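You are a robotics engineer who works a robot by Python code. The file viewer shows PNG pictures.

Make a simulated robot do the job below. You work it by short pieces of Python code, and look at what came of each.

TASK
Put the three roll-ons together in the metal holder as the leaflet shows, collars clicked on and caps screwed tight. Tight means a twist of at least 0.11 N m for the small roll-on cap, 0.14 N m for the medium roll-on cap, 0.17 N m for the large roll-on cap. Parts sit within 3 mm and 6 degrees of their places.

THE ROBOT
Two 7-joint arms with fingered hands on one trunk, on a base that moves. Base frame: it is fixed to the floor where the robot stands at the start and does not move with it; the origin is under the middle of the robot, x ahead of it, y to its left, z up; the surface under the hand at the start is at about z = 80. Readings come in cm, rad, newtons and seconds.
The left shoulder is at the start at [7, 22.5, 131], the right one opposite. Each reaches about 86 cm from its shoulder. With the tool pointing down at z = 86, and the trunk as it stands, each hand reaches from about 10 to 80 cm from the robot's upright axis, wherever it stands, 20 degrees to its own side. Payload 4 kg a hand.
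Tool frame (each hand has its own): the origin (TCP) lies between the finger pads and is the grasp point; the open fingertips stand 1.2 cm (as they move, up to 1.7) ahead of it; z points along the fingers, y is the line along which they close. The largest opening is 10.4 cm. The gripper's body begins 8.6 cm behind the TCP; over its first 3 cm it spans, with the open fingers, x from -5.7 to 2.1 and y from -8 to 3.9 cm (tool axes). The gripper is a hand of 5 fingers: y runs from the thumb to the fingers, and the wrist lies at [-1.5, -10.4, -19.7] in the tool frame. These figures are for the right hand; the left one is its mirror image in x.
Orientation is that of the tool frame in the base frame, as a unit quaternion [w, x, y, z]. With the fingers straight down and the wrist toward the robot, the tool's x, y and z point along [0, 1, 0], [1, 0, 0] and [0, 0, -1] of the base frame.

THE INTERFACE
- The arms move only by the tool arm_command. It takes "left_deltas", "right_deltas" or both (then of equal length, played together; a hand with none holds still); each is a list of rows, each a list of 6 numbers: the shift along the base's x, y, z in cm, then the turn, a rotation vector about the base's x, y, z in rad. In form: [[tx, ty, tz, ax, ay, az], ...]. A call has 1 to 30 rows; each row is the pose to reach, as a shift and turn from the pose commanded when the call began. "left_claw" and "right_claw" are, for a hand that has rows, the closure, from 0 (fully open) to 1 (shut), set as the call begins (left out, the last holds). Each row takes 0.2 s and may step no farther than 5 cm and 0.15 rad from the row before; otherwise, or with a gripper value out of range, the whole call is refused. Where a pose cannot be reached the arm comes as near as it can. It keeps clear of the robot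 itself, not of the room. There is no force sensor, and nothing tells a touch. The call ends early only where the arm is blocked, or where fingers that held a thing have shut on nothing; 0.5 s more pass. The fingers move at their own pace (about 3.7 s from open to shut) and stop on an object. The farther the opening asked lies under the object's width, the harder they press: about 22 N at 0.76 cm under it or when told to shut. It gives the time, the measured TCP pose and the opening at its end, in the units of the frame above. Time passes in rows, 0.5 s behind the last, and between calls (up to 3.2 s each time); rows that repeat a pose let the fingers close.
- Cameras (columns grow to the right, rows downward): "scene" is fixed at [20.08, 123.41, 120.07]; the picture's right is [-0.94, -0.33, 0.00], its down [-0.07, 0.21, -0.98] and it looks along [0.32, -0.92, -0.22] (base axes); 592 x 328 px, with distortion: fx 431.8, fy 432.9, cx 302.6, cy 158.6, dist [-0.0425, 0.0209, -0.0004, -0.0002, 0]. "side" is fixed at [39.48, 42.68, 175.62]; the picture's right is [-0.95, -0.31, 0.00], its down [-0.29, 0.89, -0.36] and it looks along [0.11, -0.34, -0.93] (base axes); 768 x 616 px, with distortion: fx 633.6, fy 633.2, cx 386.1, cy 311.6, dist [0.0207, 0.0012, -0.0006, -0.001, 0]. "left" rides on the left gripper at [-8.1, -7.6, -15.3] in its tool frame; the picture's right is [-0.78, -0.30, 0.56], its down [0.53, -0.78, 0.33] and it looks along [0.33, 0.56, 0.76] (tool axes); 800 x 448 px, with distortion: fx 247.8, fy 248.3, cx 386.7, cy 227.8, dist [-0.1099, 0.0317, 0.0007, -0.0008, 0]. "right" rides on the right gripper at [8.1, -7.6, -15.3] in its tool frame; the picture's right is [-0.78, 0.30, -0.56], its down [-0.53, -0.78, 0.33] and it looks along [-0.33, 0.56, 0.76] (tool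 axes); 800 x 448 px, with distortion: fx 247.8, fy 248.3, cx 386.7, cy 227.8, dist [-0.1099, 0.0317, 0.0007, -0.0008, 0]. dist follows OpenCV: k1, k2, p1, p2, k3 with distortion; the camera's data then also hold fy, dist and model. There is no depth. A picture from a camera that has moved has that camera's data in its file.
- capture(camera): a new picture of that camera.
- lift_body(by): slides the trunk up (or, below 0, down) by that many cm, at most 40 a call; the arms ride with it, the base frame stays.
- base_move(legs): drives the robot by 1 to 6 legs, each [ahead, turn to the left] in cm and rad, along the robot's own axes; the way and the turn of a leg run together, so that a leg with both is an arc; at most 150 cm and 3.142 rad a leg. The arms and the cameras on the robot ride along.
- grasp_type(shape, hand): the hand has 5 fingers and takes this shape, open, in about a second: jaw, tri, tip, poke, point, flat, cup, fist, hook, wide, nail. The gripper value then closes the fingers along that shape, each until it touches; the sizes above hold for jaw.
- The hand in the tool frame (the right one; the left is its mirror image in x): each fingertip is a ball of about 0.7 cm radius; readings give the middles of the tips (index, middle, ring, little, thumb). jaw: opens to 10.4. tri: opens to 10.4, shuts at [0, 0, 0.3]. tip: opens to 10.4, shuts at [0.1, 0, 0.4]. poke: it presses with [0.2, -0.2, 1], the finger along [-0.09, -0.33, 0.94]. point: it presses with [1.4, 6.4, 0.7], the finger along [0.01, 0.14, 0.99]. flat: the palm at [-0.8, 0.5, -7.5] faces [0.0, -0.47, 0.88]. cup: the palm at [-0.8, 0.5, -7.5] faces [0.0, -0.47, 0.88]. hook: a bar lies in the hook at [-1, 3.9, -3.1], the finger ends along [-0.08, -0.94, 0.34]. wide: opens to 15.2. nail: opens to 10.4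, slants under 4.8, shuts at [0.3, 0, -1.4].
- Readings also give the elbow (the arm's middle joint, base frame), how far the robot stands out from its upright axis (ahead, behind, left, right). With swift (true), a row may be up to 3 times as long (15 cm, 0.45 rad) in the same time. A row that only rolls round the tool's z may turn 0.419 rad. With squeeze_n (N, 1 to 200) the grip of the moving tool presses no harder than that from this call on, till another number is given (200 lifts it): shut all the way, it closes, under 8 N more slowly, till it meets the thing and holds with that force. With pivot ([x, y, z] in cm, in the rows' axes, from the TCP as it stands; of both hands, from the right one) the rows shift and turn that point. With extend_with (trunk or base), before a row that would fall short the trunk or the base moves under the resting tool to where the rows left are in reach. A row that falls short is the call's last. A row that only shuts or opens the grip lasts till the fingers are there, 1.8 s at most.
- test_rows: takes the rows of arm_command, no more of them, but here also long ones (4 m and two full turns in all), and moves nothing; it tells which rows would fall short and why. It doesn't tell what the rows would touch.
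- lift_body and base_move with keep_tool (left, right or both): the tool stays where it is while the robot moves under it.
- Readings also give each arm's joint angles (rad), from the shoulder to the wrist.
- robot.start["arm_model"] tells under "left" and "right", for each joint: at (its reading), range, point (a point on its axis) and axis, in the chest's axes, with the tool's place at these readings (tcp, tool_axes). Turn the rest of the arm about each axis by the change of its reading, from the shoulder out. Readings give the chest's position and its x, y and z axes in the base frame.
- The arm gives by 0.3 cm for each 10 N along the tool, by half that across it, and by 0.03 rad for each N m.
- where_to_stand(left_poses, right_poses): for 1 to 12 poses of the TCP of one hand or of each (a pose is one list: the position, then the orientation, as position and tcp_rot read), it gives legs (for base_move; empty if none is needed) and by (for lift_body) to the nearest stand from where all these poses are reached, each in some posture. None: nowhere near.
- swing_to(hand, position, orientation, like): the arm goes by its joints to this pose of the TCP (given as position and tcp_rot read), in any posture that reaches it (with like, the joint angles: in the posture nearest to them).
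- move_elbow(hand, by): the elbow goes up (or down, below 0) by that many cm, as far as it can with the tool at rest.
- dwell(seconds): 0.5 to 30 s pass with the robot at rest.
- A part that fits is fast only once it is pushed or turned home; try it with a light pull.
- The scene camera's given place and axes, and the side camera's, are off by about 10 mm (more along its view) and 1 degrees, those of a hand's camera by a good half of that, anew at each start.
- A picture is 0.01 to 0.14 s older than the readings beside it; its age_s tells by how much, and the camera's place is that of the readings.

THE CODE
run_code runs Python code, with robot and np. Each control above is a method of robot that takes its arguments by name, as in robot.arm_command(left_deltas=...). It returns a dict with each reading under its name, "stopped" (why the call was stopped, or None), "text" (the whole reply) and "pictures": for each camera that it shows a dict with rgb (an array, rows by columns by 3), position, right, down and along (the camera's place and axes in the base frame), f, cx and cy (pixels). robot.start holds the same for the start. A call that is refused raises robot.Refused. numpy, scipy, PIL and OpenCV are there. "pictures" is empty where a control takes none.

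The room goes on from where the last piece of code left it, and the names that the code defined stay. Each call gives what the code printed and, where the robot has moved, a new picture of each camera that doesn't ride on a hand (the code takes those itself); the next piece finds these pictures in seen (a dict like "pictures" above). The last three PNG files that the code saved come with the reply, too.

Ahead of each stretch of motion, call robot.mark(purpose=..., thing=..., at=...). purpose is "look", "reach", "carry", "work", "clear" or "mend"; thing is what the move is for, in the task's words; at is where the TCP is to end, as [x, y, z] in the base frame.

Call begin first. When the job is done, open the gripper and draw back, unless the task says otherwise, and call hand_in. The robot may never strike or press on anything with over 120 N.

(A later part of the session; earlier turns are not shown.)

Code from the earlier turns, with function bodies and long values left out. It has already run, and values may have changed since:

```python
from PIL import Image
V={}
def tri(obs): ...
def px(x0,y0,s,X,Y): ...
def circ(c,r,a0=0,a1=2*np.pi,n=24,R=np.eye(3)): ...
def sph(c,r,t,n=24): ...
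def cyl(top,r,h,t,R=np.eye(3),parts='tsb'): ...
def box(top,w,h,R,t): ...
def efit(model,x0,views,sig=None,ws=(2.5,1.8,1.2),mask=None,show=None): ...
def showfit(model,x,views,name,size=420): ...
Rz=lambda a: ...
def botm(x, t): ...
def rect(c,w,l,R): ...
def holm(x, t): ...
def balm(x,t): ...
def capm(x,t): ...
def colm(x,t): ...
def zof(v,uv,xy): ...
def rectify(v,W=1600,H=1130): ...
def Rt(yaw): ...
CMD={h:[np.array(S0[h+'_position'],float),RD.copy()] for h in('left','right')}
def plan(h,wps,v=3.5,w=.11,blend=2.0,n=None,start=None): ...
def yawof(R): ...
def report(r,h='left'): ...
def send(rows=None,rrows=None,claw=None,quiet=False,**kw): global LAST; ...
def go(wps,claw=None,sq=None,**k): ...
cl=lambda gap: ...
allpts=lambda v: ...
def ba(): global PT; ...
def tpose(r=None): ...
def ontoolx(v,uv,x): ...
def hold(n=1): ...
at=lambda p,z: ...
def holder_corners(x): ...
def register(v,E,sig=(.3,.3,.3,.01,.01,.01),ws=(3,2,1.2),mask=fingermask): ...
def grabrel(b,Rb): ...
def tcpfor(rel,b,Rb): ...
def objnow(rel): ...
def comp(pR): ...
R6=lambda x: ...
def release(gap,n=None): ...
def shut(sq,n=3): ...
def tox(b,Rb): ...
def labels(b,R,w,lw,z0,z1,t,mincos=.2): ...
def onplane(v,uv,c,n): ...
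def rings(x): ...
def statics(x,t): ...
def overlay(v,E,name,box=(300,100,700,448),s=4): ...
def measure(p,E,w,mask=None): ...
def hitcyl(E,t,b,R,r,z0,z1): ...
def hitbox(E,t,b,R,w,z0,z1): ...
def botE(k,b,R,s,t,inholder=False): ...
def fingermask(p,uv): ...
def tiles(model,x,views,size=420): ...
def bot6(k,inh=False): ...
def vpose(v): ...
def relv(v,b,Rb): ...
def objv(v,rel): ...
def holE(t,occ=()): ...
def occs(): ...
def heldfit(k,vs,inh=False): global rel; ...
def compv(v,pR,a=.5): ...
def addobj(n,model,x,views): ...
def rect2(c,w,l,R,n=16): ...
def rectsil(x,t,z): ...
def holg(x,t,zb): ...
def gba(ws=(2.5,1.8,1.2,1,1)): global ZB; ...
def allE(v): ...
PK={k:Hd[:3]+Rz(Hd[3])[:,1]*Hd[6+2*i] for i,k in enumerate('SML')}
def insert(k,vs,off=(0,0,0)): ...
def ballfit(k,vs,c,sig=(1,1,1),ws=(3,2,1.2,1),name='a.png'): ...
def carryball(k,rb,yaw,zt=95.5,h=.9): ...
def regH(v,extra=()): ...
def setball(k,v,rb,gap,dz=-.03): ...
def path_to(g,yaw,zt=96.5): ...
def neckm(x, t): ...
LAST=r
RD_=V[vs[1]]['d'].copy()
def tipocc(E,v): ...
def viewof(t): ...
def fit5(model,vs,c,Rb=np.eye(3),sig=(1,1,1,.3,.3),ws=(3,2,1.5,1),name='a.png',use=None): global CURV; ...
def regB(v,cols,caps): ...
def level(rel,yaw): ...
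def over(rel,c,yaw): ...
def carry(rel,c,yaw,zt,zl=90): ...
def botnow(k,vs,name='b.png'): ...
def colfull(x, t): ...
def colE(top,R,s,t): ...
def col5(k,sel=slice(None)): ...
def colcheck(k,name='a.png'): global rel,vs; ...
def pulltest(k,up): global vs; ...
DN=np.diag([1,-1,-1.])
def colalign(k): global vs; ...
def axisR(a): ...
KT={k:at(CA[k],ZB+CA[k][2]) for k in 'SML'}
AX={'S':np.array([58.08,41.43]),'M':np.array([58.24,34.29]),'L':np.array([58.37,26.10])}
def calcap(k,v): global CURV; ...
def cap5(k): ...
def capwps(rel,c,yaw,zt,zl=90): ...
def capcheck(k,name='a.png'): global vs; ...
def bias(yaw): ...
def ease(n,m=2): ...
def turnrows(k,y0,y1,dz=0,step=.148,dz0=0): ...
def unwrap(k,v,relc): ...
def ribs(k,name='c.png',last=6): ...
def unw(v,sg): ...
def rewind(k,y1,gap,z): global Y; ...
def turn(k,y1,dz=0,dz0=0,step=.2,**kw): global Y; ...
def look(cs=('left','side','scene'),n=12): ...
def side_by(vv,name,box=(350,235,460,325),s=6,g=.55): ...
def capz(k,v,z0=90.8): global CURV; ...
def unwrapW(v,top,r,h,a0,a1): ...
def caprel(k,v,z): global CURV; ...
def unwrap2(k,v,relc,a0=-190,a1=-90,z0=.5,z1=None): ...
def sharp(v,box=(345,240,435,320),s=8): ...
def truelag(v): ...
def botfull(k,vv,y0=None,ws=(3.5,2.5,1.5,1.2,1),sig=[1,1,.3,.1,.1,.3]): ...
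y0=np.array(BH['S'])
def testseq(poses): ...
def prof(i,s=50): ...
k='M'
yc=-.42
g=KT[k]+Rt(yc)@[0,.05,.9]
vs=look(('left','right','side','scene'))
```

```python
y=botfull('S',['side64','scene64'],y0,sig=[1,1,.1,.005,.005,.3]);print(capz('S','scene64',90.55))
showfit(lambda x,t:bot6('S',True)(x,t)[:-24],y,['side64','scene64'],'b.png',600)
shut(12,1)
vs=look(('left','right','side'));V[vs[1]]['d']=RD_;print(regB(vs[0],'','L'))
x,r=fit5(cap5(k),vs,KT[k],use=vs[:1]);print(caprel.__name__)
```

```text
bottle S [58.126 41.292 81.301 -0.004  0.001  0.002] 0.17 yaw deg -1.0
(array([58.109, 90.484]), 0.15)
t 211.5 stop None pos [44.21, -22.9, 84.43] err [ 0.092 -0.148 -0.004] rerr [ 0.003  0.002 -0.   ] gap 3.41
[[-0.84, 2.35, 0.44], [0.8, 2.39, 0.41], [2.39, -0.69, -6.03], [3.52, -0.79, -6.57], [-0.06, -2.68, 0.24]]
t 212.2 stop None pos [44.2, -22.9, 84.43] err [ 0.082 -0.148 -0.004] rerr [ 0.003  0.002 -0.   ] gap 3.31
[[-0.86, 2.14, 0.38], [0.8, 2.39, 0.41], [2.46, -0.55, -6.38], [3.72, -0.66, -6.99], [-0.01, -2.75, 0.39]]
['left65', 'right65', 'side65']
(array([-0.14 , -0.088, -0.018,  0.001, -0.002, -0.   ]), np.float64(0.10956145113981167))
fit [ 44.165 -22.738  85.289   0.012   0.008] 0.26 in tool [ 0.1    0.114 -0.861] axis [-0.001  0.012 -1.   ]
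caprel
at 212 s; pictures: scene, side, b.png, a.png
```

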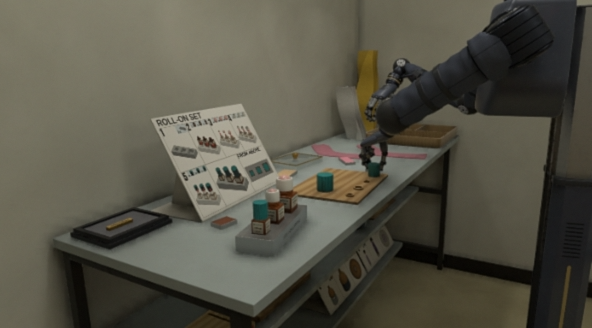

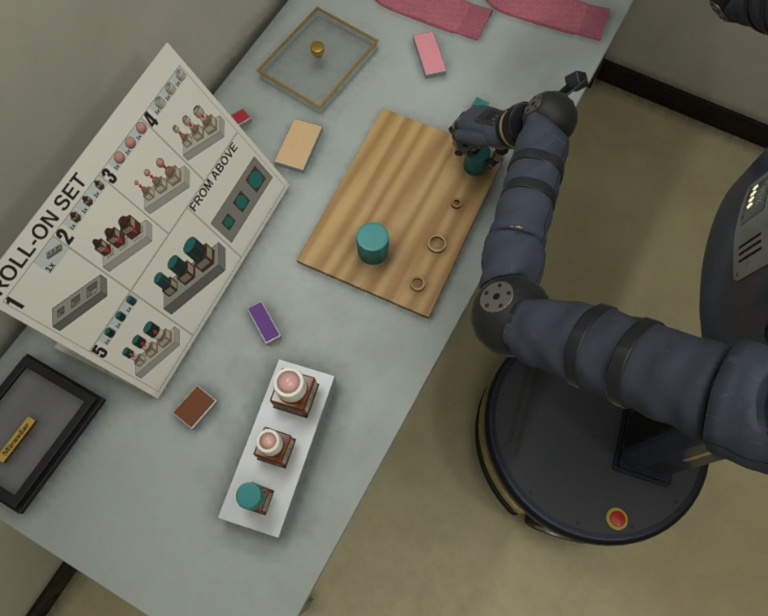

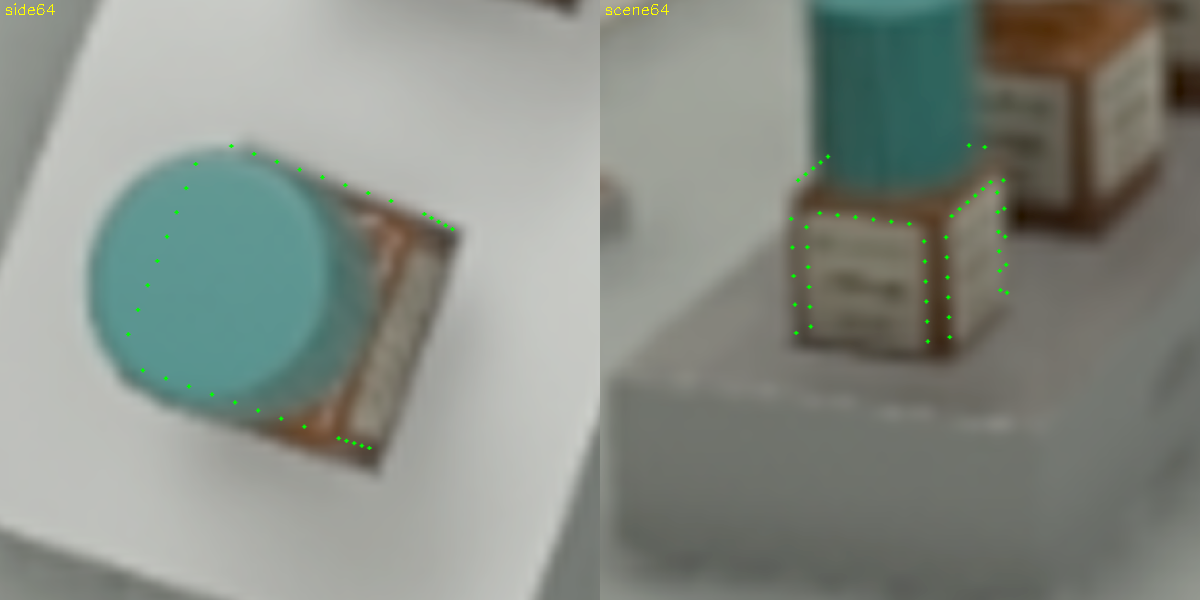

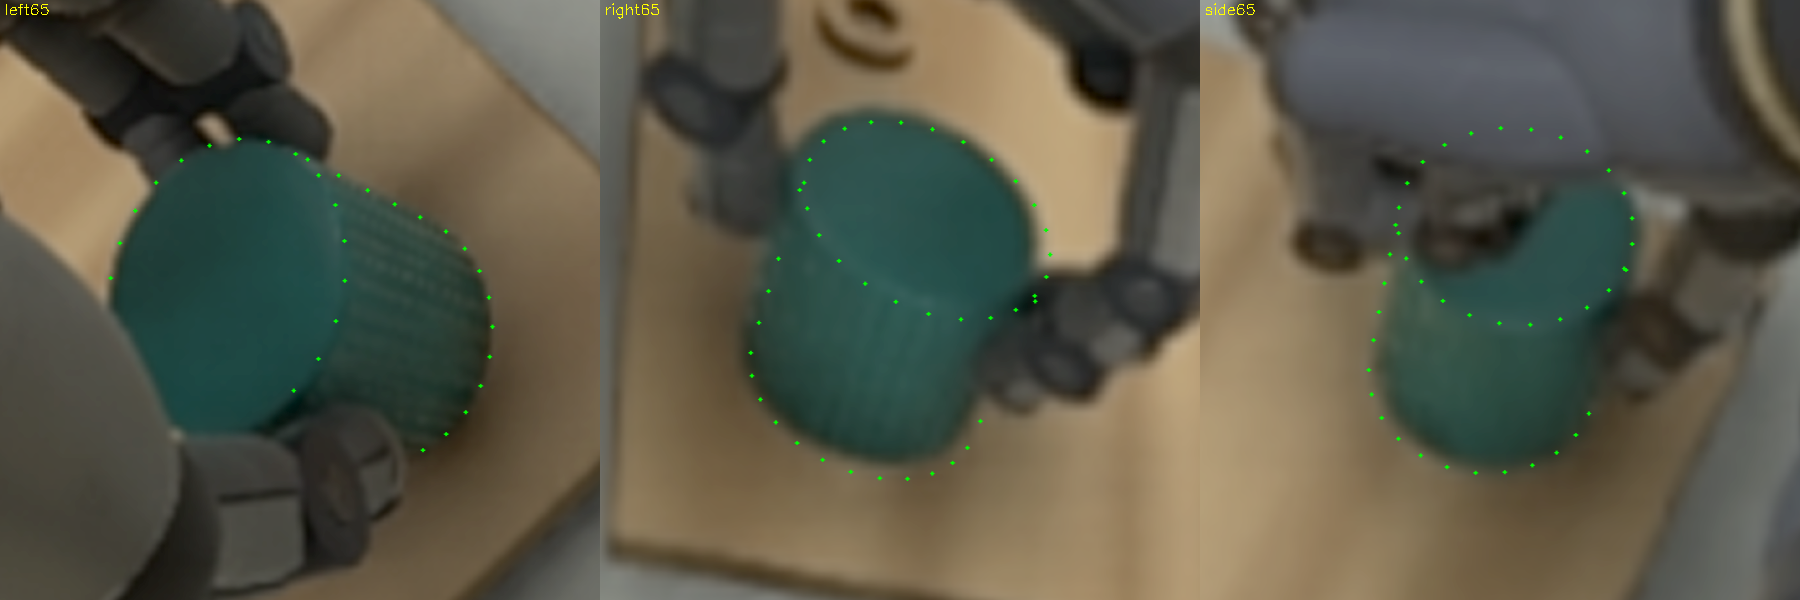

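```python
rel=(np.array([.09,.06,-.91]),DN);Y=2.6;c=at(AX[k],96.25)
w=capwps(rel,c,Y,99.2);w[-1]=(w[-1][0]-bias(Y),)+w[-1][1:];w[-2]=(w[-2][0]-bias(Y),)+w[-2][1:]
rows=plan('left',w,v=3.8,w=.13);print(len(rows),(rows[:,:3]+CMD['left'][0]).round(1)[::2],np.linalg.norm(np.diff(rows[:,3:],axis=0),axis=1).max())
robot.mark(purpose='carry',thing='medium roll-on cap',at=over(rel,at(AX[k],92.2),Y)[0].tolist())
go(w,v=3.8,w=.13);print(LAST['left_joint angles'])
x,r,y=capcheck(k)
```

```text
28 [[ 44.1 -22.8  85.1]
 [ 44.2 -22.4  89.2]
 [ 45.1 -18.1  91.2]
 [ 46.2 -12.7  92.7]
 [ 47.3  -7.3  94.1]
 [ 48.4  -1.9  95.5]
 [ 49.5   3.4  96.9]
 [ 50.6   8.8  98.4]
 [ 51.9  14.2  99.2]
 [ 53.6  19.7  99.2]
 [ 55.4  25.2  99.2]
 [ 57.1  30.6  99.2]
 [ 58.3  34.5  98.4]
 [ 58.3  34.6  95.7]] 0.1282157580616583
t 218.2 stop None pos [58.46, 34.59, 95.39] err [ 0.133 -0.054  0.05 ] rerr [0.001 0.003 0.006] gap 3.39
[1.552, 0.445, -1.972, 0.785, 1.707, -1.904, 2.904]
['left66', 'scene66', 'side66']
reg (array([-0.087,  0.097,  0.007, -0.   , -0.001,  0.003]), np.float64(0.05987641531427857))
fit [58.381 34.422 96.283 -0.01   0.023] 0.19 in tool [ 0.027  0.034 -0.942] axis [-0.016 -0.013 -1.   ]
off axis [0.141 0.132] hand-cmd [ 0.093 -0.22   0.   ]
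[[-0.86, 2.14, 0.38], [0.91, 2.4, 0.46], [2.57, -0.39, -6.57], [3.74, -0.62, -7.07], [0.05, -2.56, 0.27]]
bottle M [58.336 34.269 81.436 -0.006 -0.003 -0.005] 0.14 moved [ 0.107 -0.006 -0.022]
at 218 s; pictures: scene, side, a.png, b.png
```

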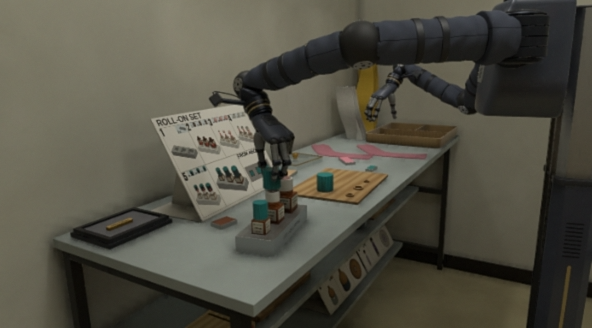

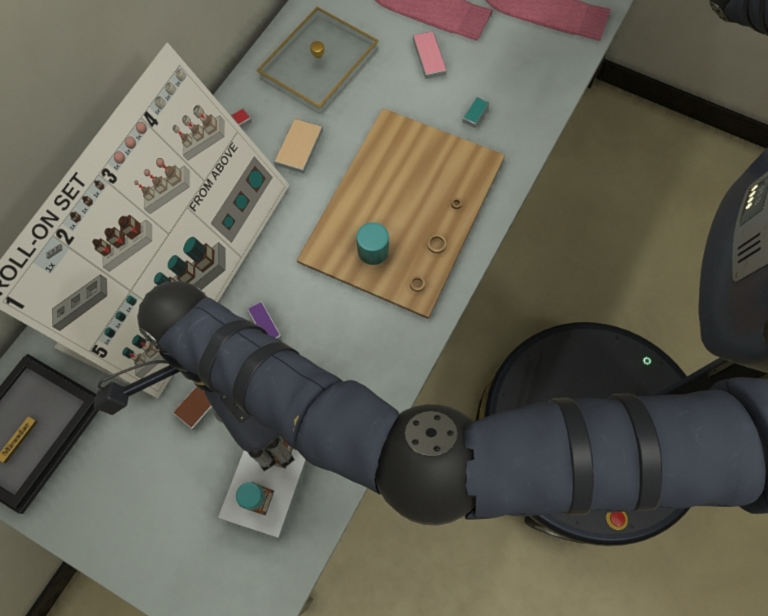

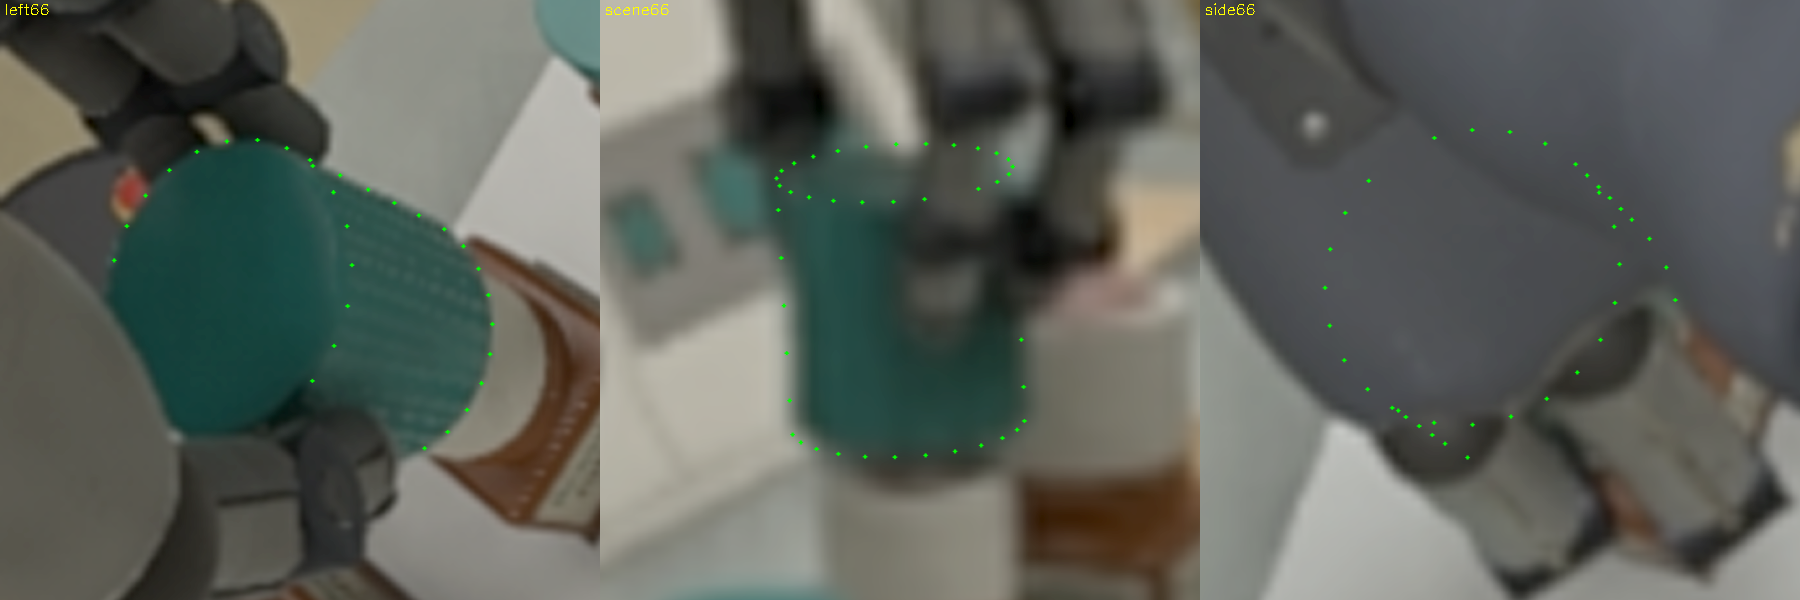

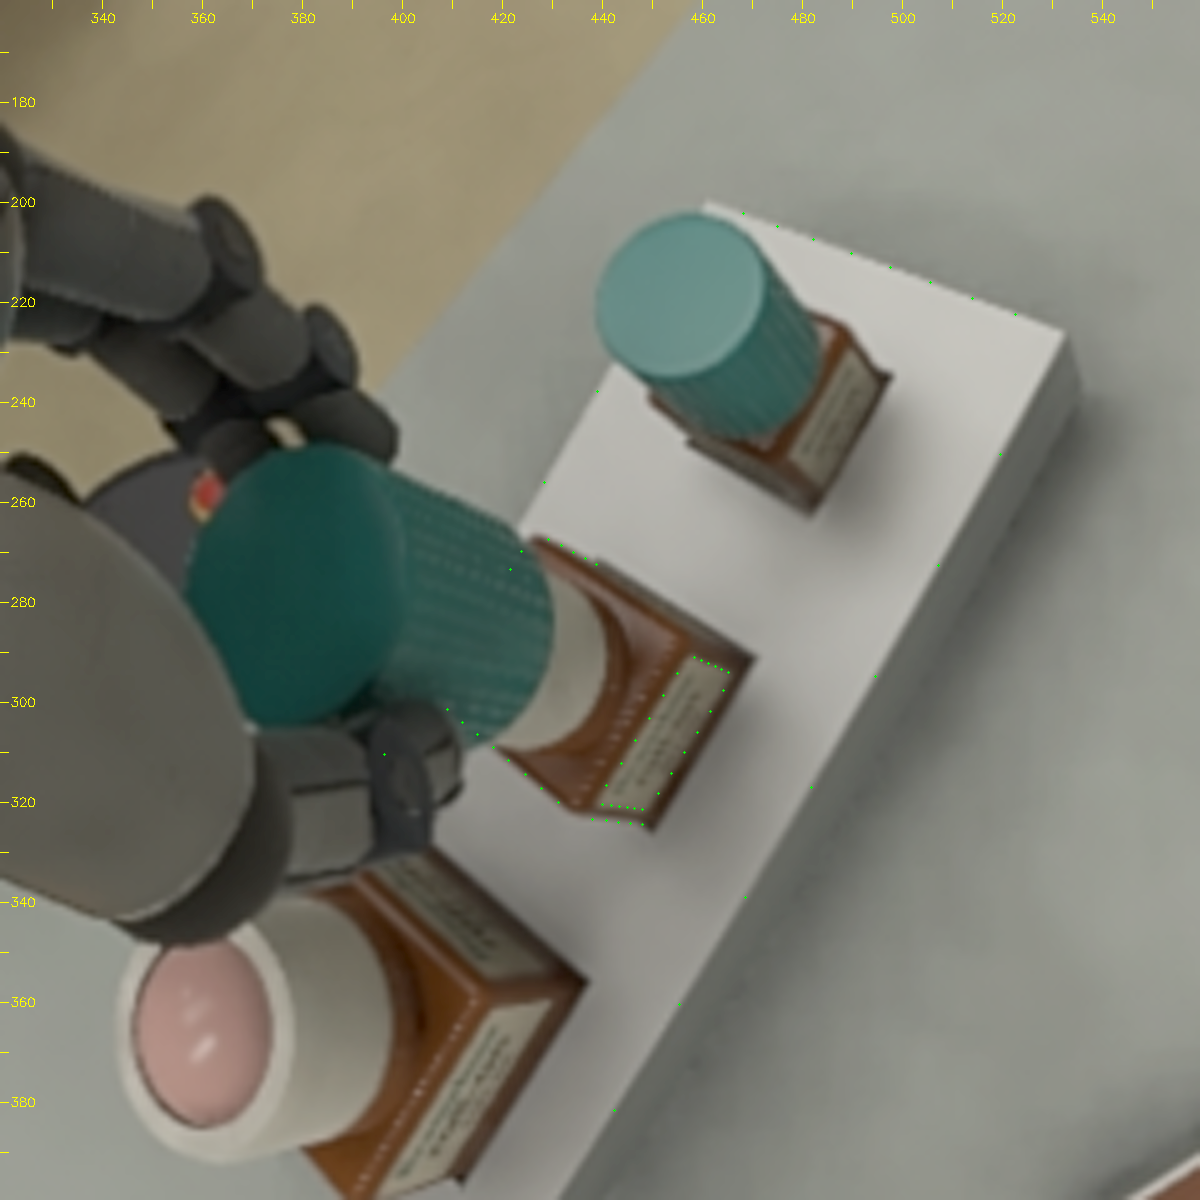

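```python
c=(58.28,34.30)
w1=compv(vs[0],over(rel,at(c,95.6),Y),.9);w2=compv(vs[0],over(rel,at(c,92.2),Y),.9)
go([(*w1,.35),(*w2,.6)],blend=1)
x,r,y=capcheck(k);print(capz(k,vs[1],92.2),caprel(k,vs[0],92.2),truelag(vs[0]))
side_by(['left65','left66',vs[0]],'c.png',(335,215,455,335),5)
```

```text
t 220.3 stop None pos [58.22, 34.49, 91.5] err [-0.074 -0.054  0.21 ] rerr [ 0.001 -0.004  0.001] gap 3.47
['left67', 'scene67', 'side67']
reg (array([ 0.024,  0.092,  0.077,  0.002, -0.   ,  0.002]), np.float64(0.07181695692228234))
fit [58.225 34.236 92.289  0.008  0.001] 0.22 in tool [ 0.085  0.035 -1.033] axis [ 0.004 -0.005 -1.   ]
off axis [-0.015 -0.054] hand-cmd [ 0.007 -0.252 -0.032]
[[-0.86, 2.33, 0.44], [0.93, 2.27, 0.36], [2.57, -0.39, -6.57], [3.74, -0.62, -7.07], [0.05, -2.56, 0.27]]
bottle M [58.312 34.271 81.436 -0.006 -0.003  0.011] 0.13 moved [ 0.082 -0.004 -0.006]
(array([58.215, 92.315]), 0.27) ((array([ 0.088,  0.105, -0.951]), array([[-0.518, -0.855, -0.002],
       [-0.855,  0.518,  0.001],
       [ 0.001,  0.002, -1.   ]])), array([58.164, 34.27 , 92.208, -0.   , -0.001]), 0.33) [-0.8  2.   0.7]
at 220 s; pictures: scene, side, a.png, b.png, c.png
```

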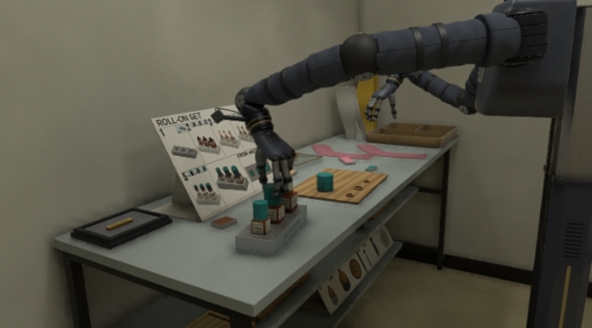

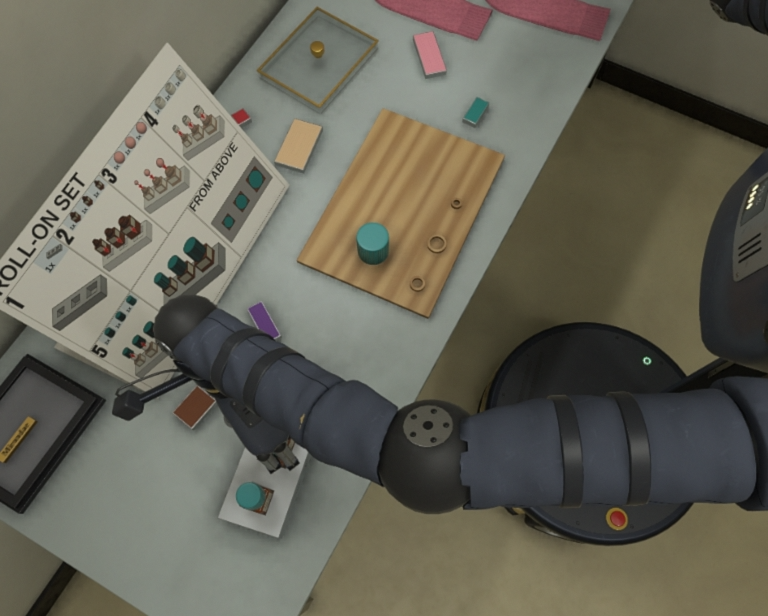

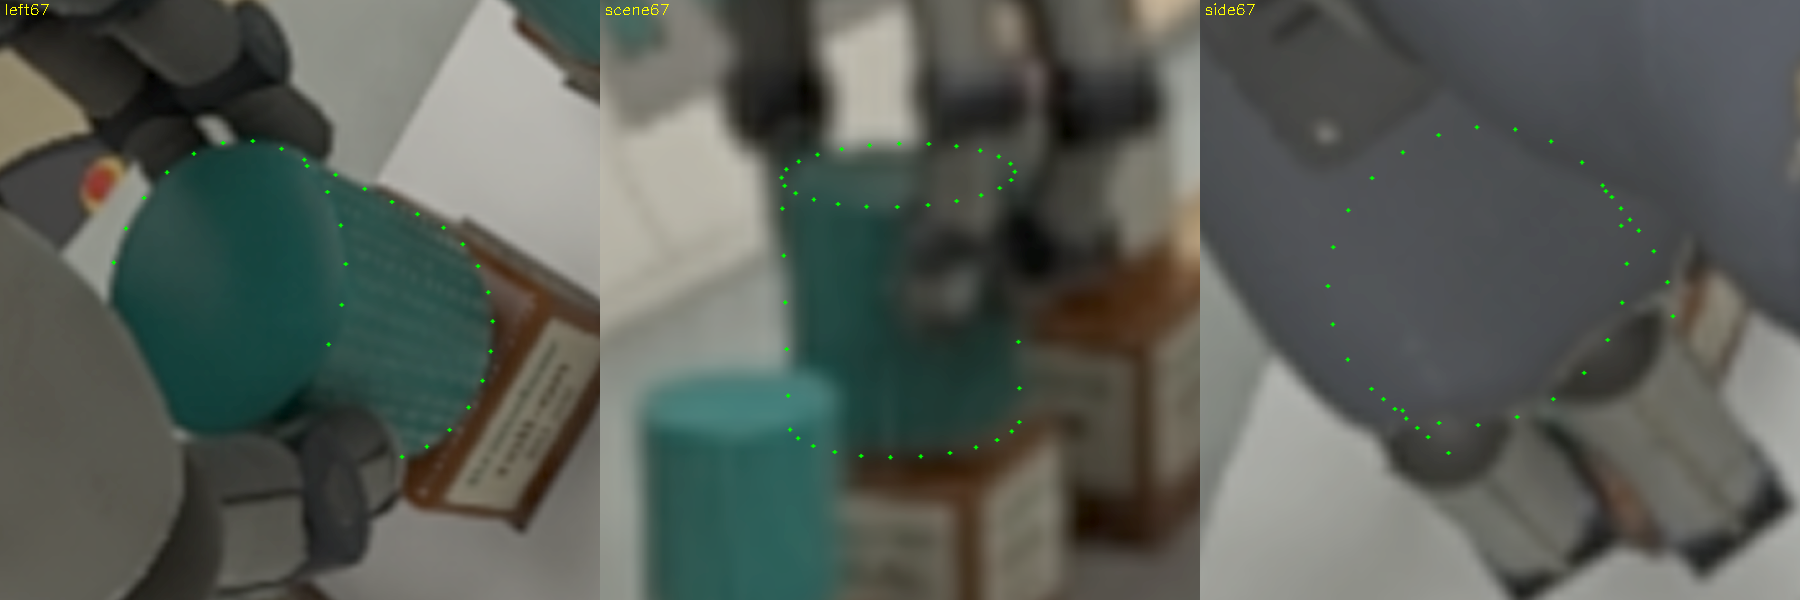

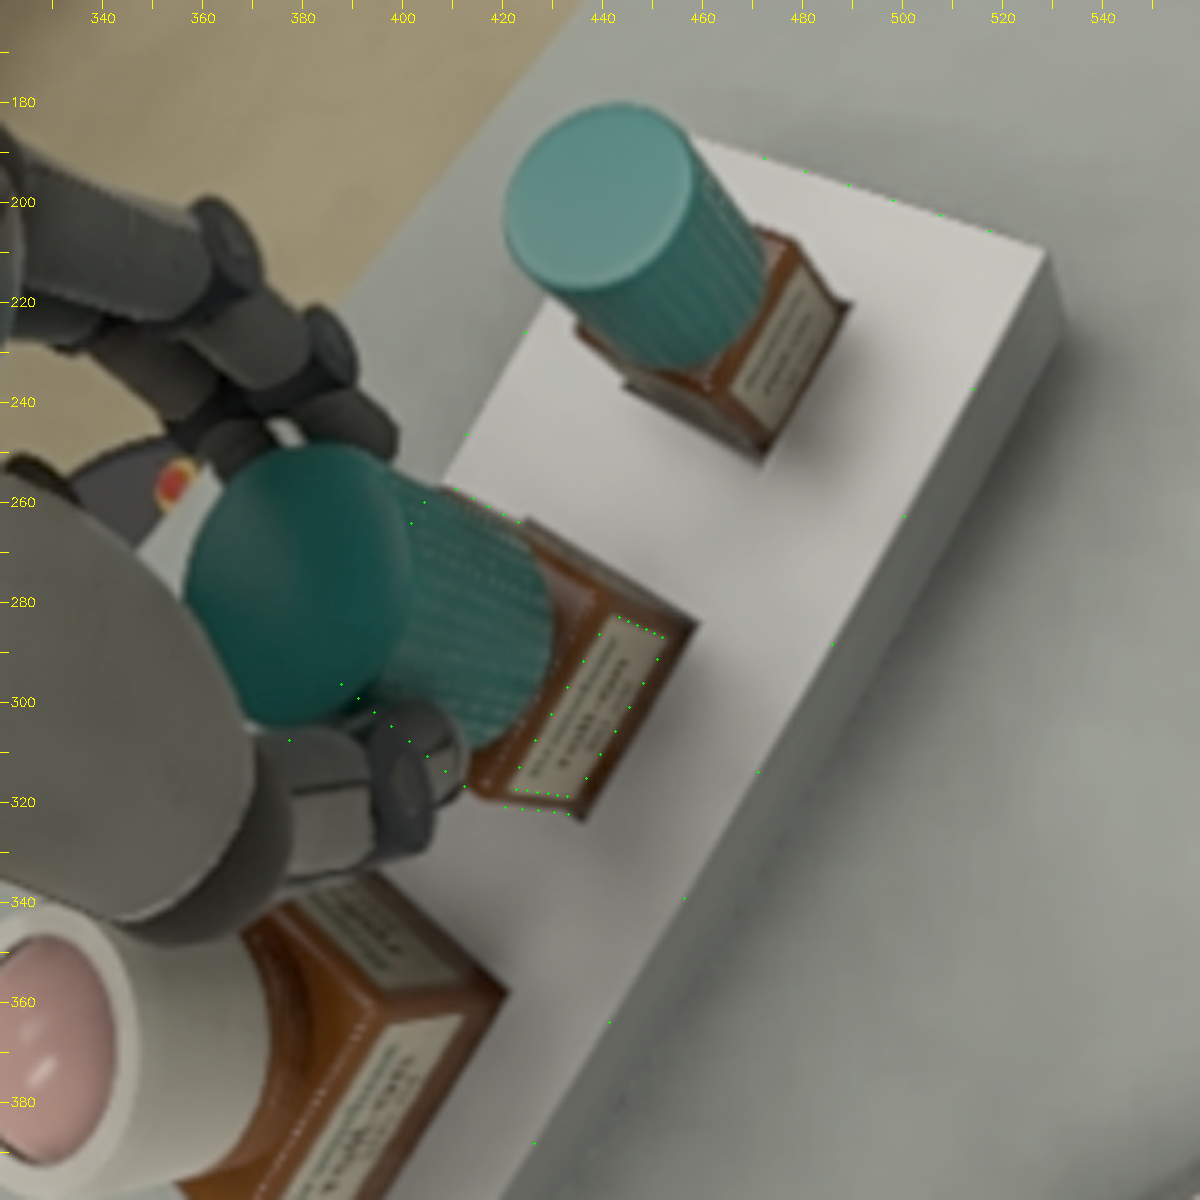

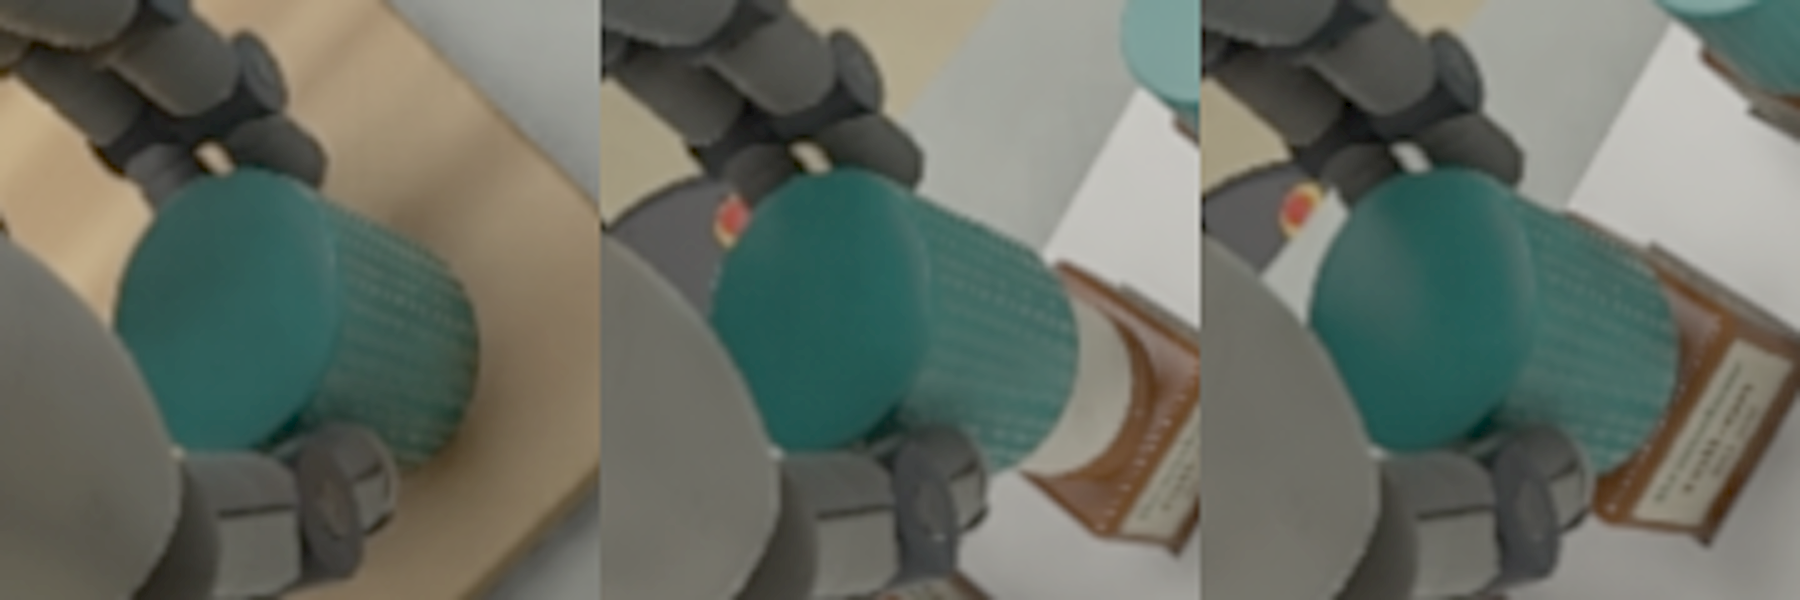

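```python
rel=(np.array([.08,.06,-1.0]),DN)
robot.mark(purpose='work',thing='medium roll-on cap',at=at(PK[k],90.8).tolist())
print(len(turnrows(k,Y,-2.2,-.2,step=.22,dz0=-.12)))
turn(k,-2.2,dz=-.2,dz0=-.12,step=.22)
x,r,y=capcheck(k);print(capz(k,vs[1],92.1),truelag(vs[0]),LAST['left_joint angles'])
side_by(['left65','left67',vs[0]],'c.png',(335,215,455,335),5)
```

```text
24
t 225.6 stop None pos [58.12, 34.52, 91.1] err [-0.063  0.045  0.13 ] rerr [-0.002 -0.003 -0.002] gap 3.36
['left68', 'scene68', 'side68']
reg (array([-0.113, -0.012, -0.013, -0.   , -0.001, -0.   ]), np.float64(0.0571700911352803))
fit [58.173 34.254 92.135 -0.001  0.002] 0.17 in tool [ 0.01   0.082 -0.99 ] axis [ 0.005 -0.005 -1.   ]
off axis [-0.067 -0.036] hand-cmd [ 0.035 -0.149  0.176]
[[-0.87, 2.16, 0.43], [0.88, 2.29, 0.32], [2.49, -0.42, -6.52], [3.74, -0.62, -7.07], [-0.07, -2.58, 0.29]]
bottle M [58.21  34.28  81.436 -0.006 -0.003 -0.005] 0.07 moved [-0.019  0.005 -0.022]
(array([58.217, 92.064]), 0.14) [-3.6 -7.3  1.6] [1.353, 0.532, -1.653, 0.454, 2.142, -1.752, -2.304]
at 226 s; pictures: scene, side, a.png, b.png, c.png
```

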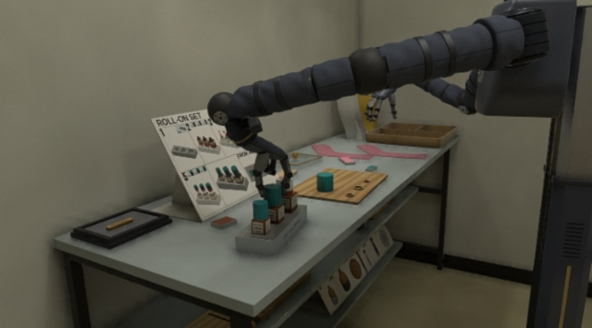

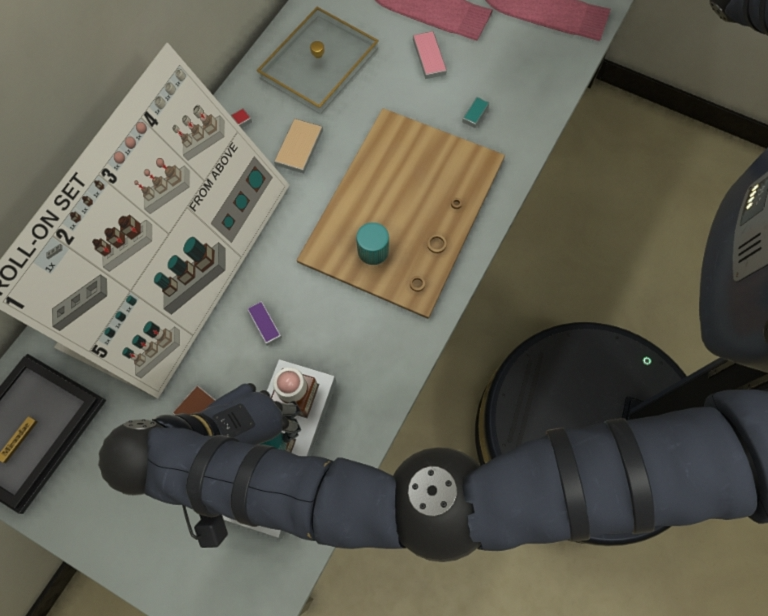

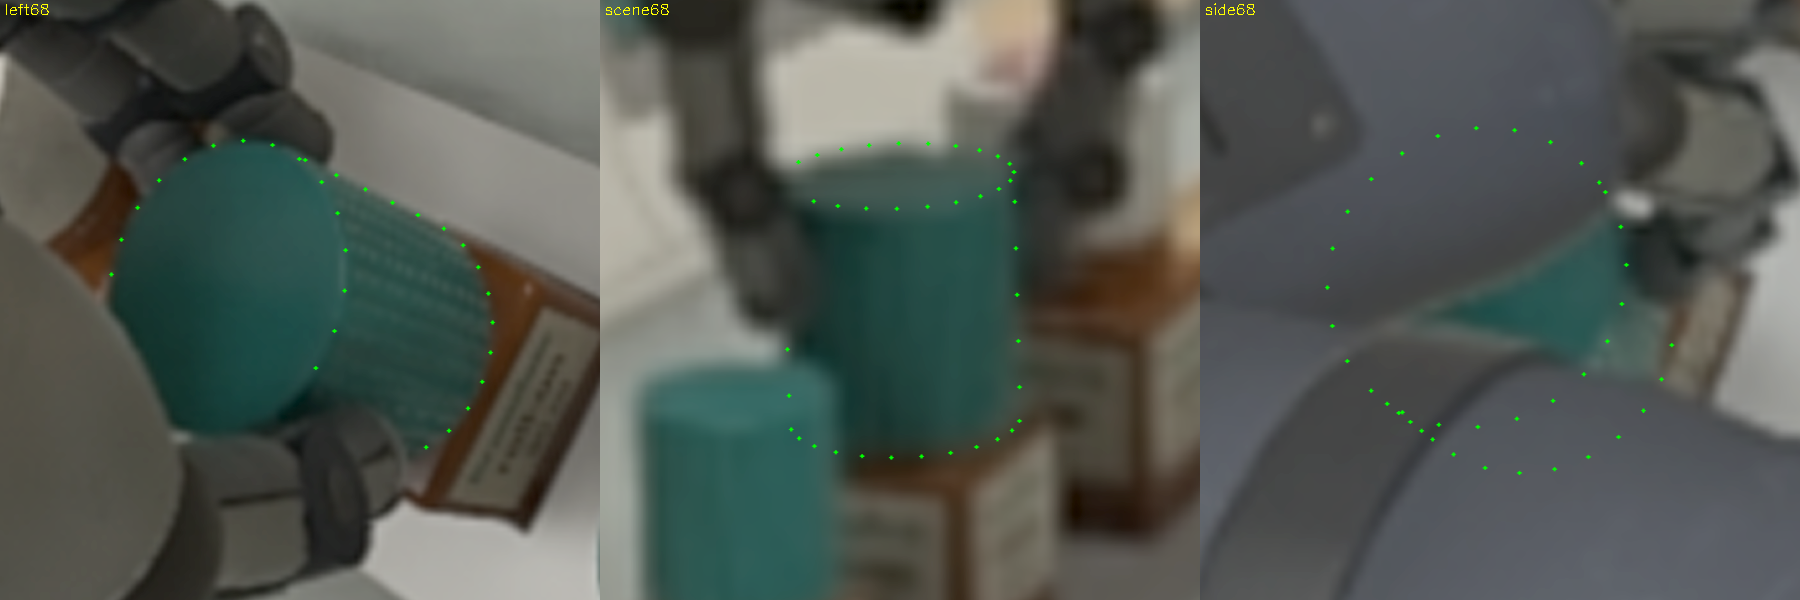

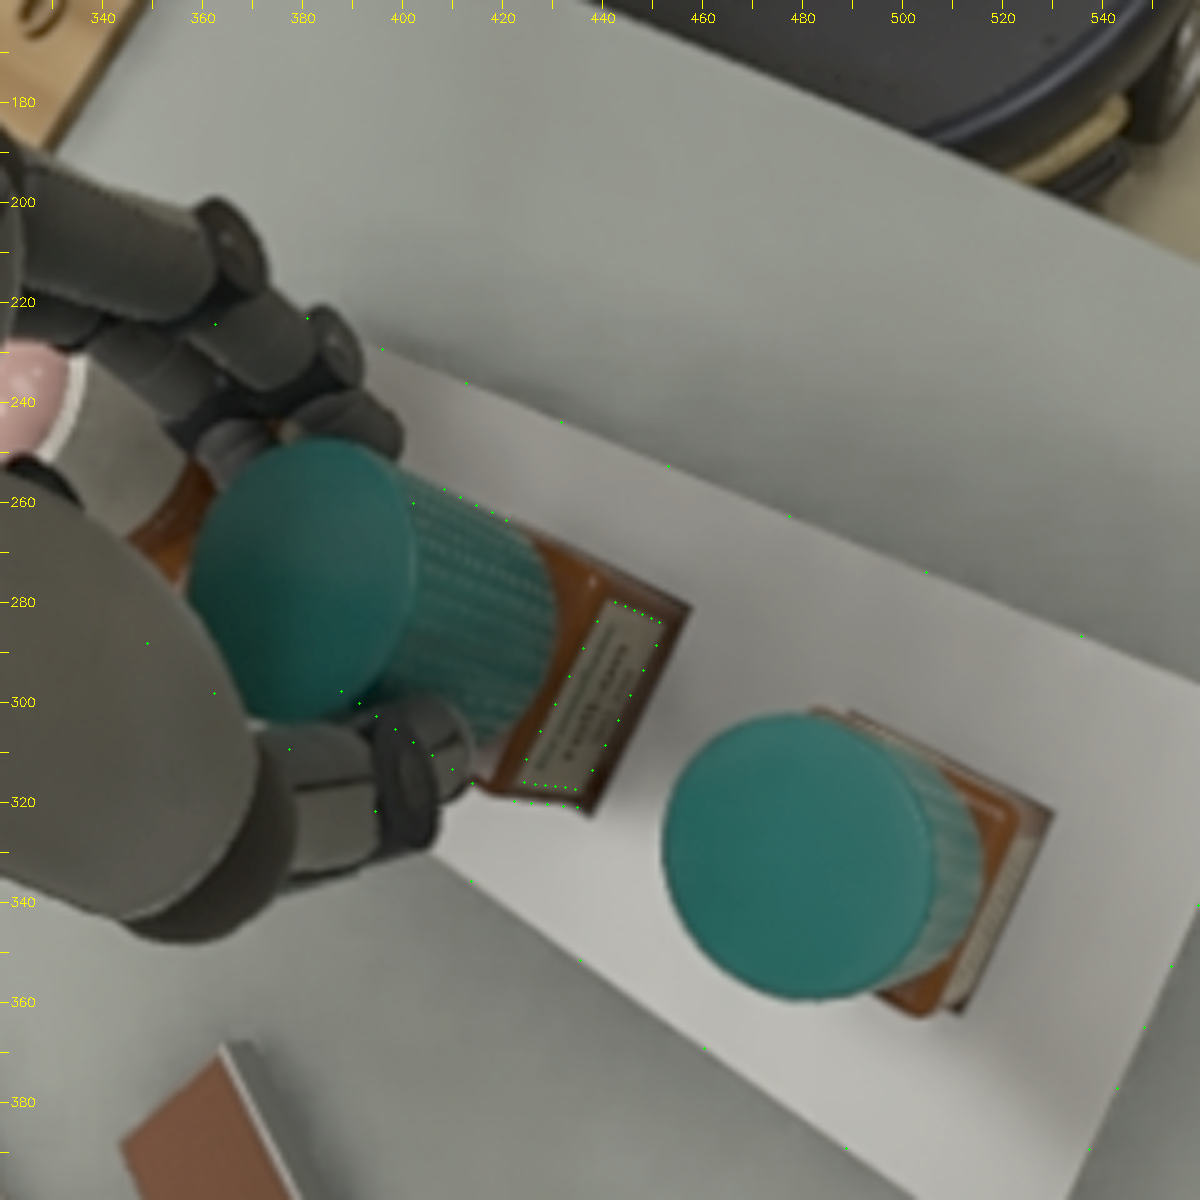

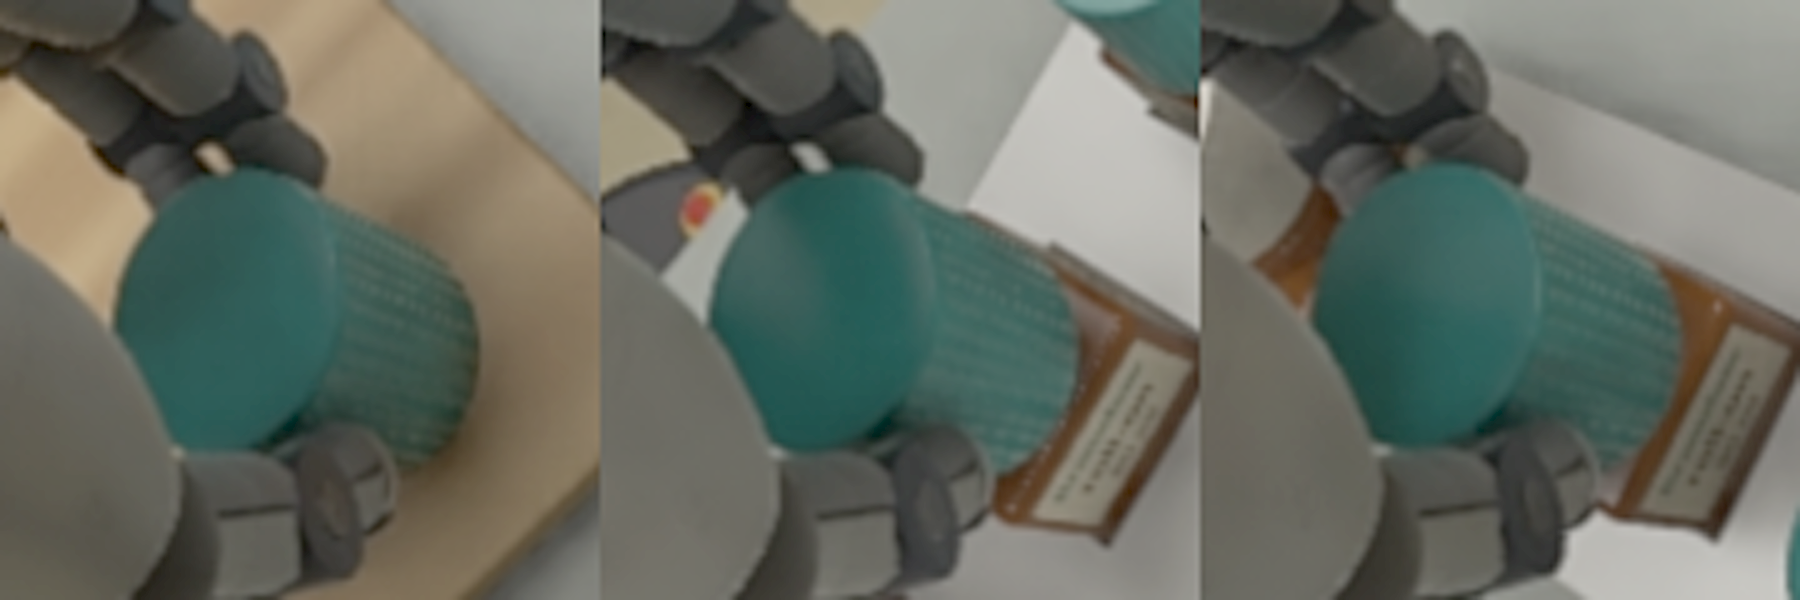

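```python
print(rewind(k,2.6,4.8,91.12));print(LAST['left_joint angles'])
x,r,y=capcheck(k);print(capz(k,vs[1],92.1));botnow('L',[vs[0]])
```

```text
t 227.1 stop None pos [58.16, 34.47, 90.96] err [-0.023 -0.005 -0.01 ] rerr [ 0.    -0.004 -0.002] gap 4.74
t 231.5 stop None pos [58.35, 34.47, 91.18] err [ 0.057 -0.083  0.06 ] rerr [0.004 0.002 0.006] gap 4.74
(False, array([58.293, 34.553, 91.12 ]))
[1.361, 0.433, -1.642, 0.716, 1.405, -1.951, 2.885]
['left69', 'scene69', 'side69']
reg (array([-0.133,  0.23 ,  0.154,  0.001, -0.001,  0.003]), np.float64(0.13265774458016655))
fit [58.256 34.324 92.071 -0.005 -0.005] 0.25 in tool [-0.045  0.014 -1.105] axis [-0.002  0.011 -1.   ]
off axis [0.016 0.034] hand-cmd [-0.052 -0.274 -0.154]
[[-0.74, 3.01, 0.43], [0.88, 3.13, 0.4], [2.53, -0.64, -5.58], [3.6, -0.93, -6.2], [-0.05, -3.2, 0.27]]
bottle M [58.358 34.314 81.436 -0.006 -0.003 -0.007] 0.2 moved [ 0.128  0.039 -0.024]
(array([58.263, 92.091]), 0.23)
bottle L [58.407 26.183 81.324 -0.004  0.004  0.024] 0.31 moved [ 0.015  0.154 -0.007]
at 232 s; pictures: scene, side, a.png, b.png
```

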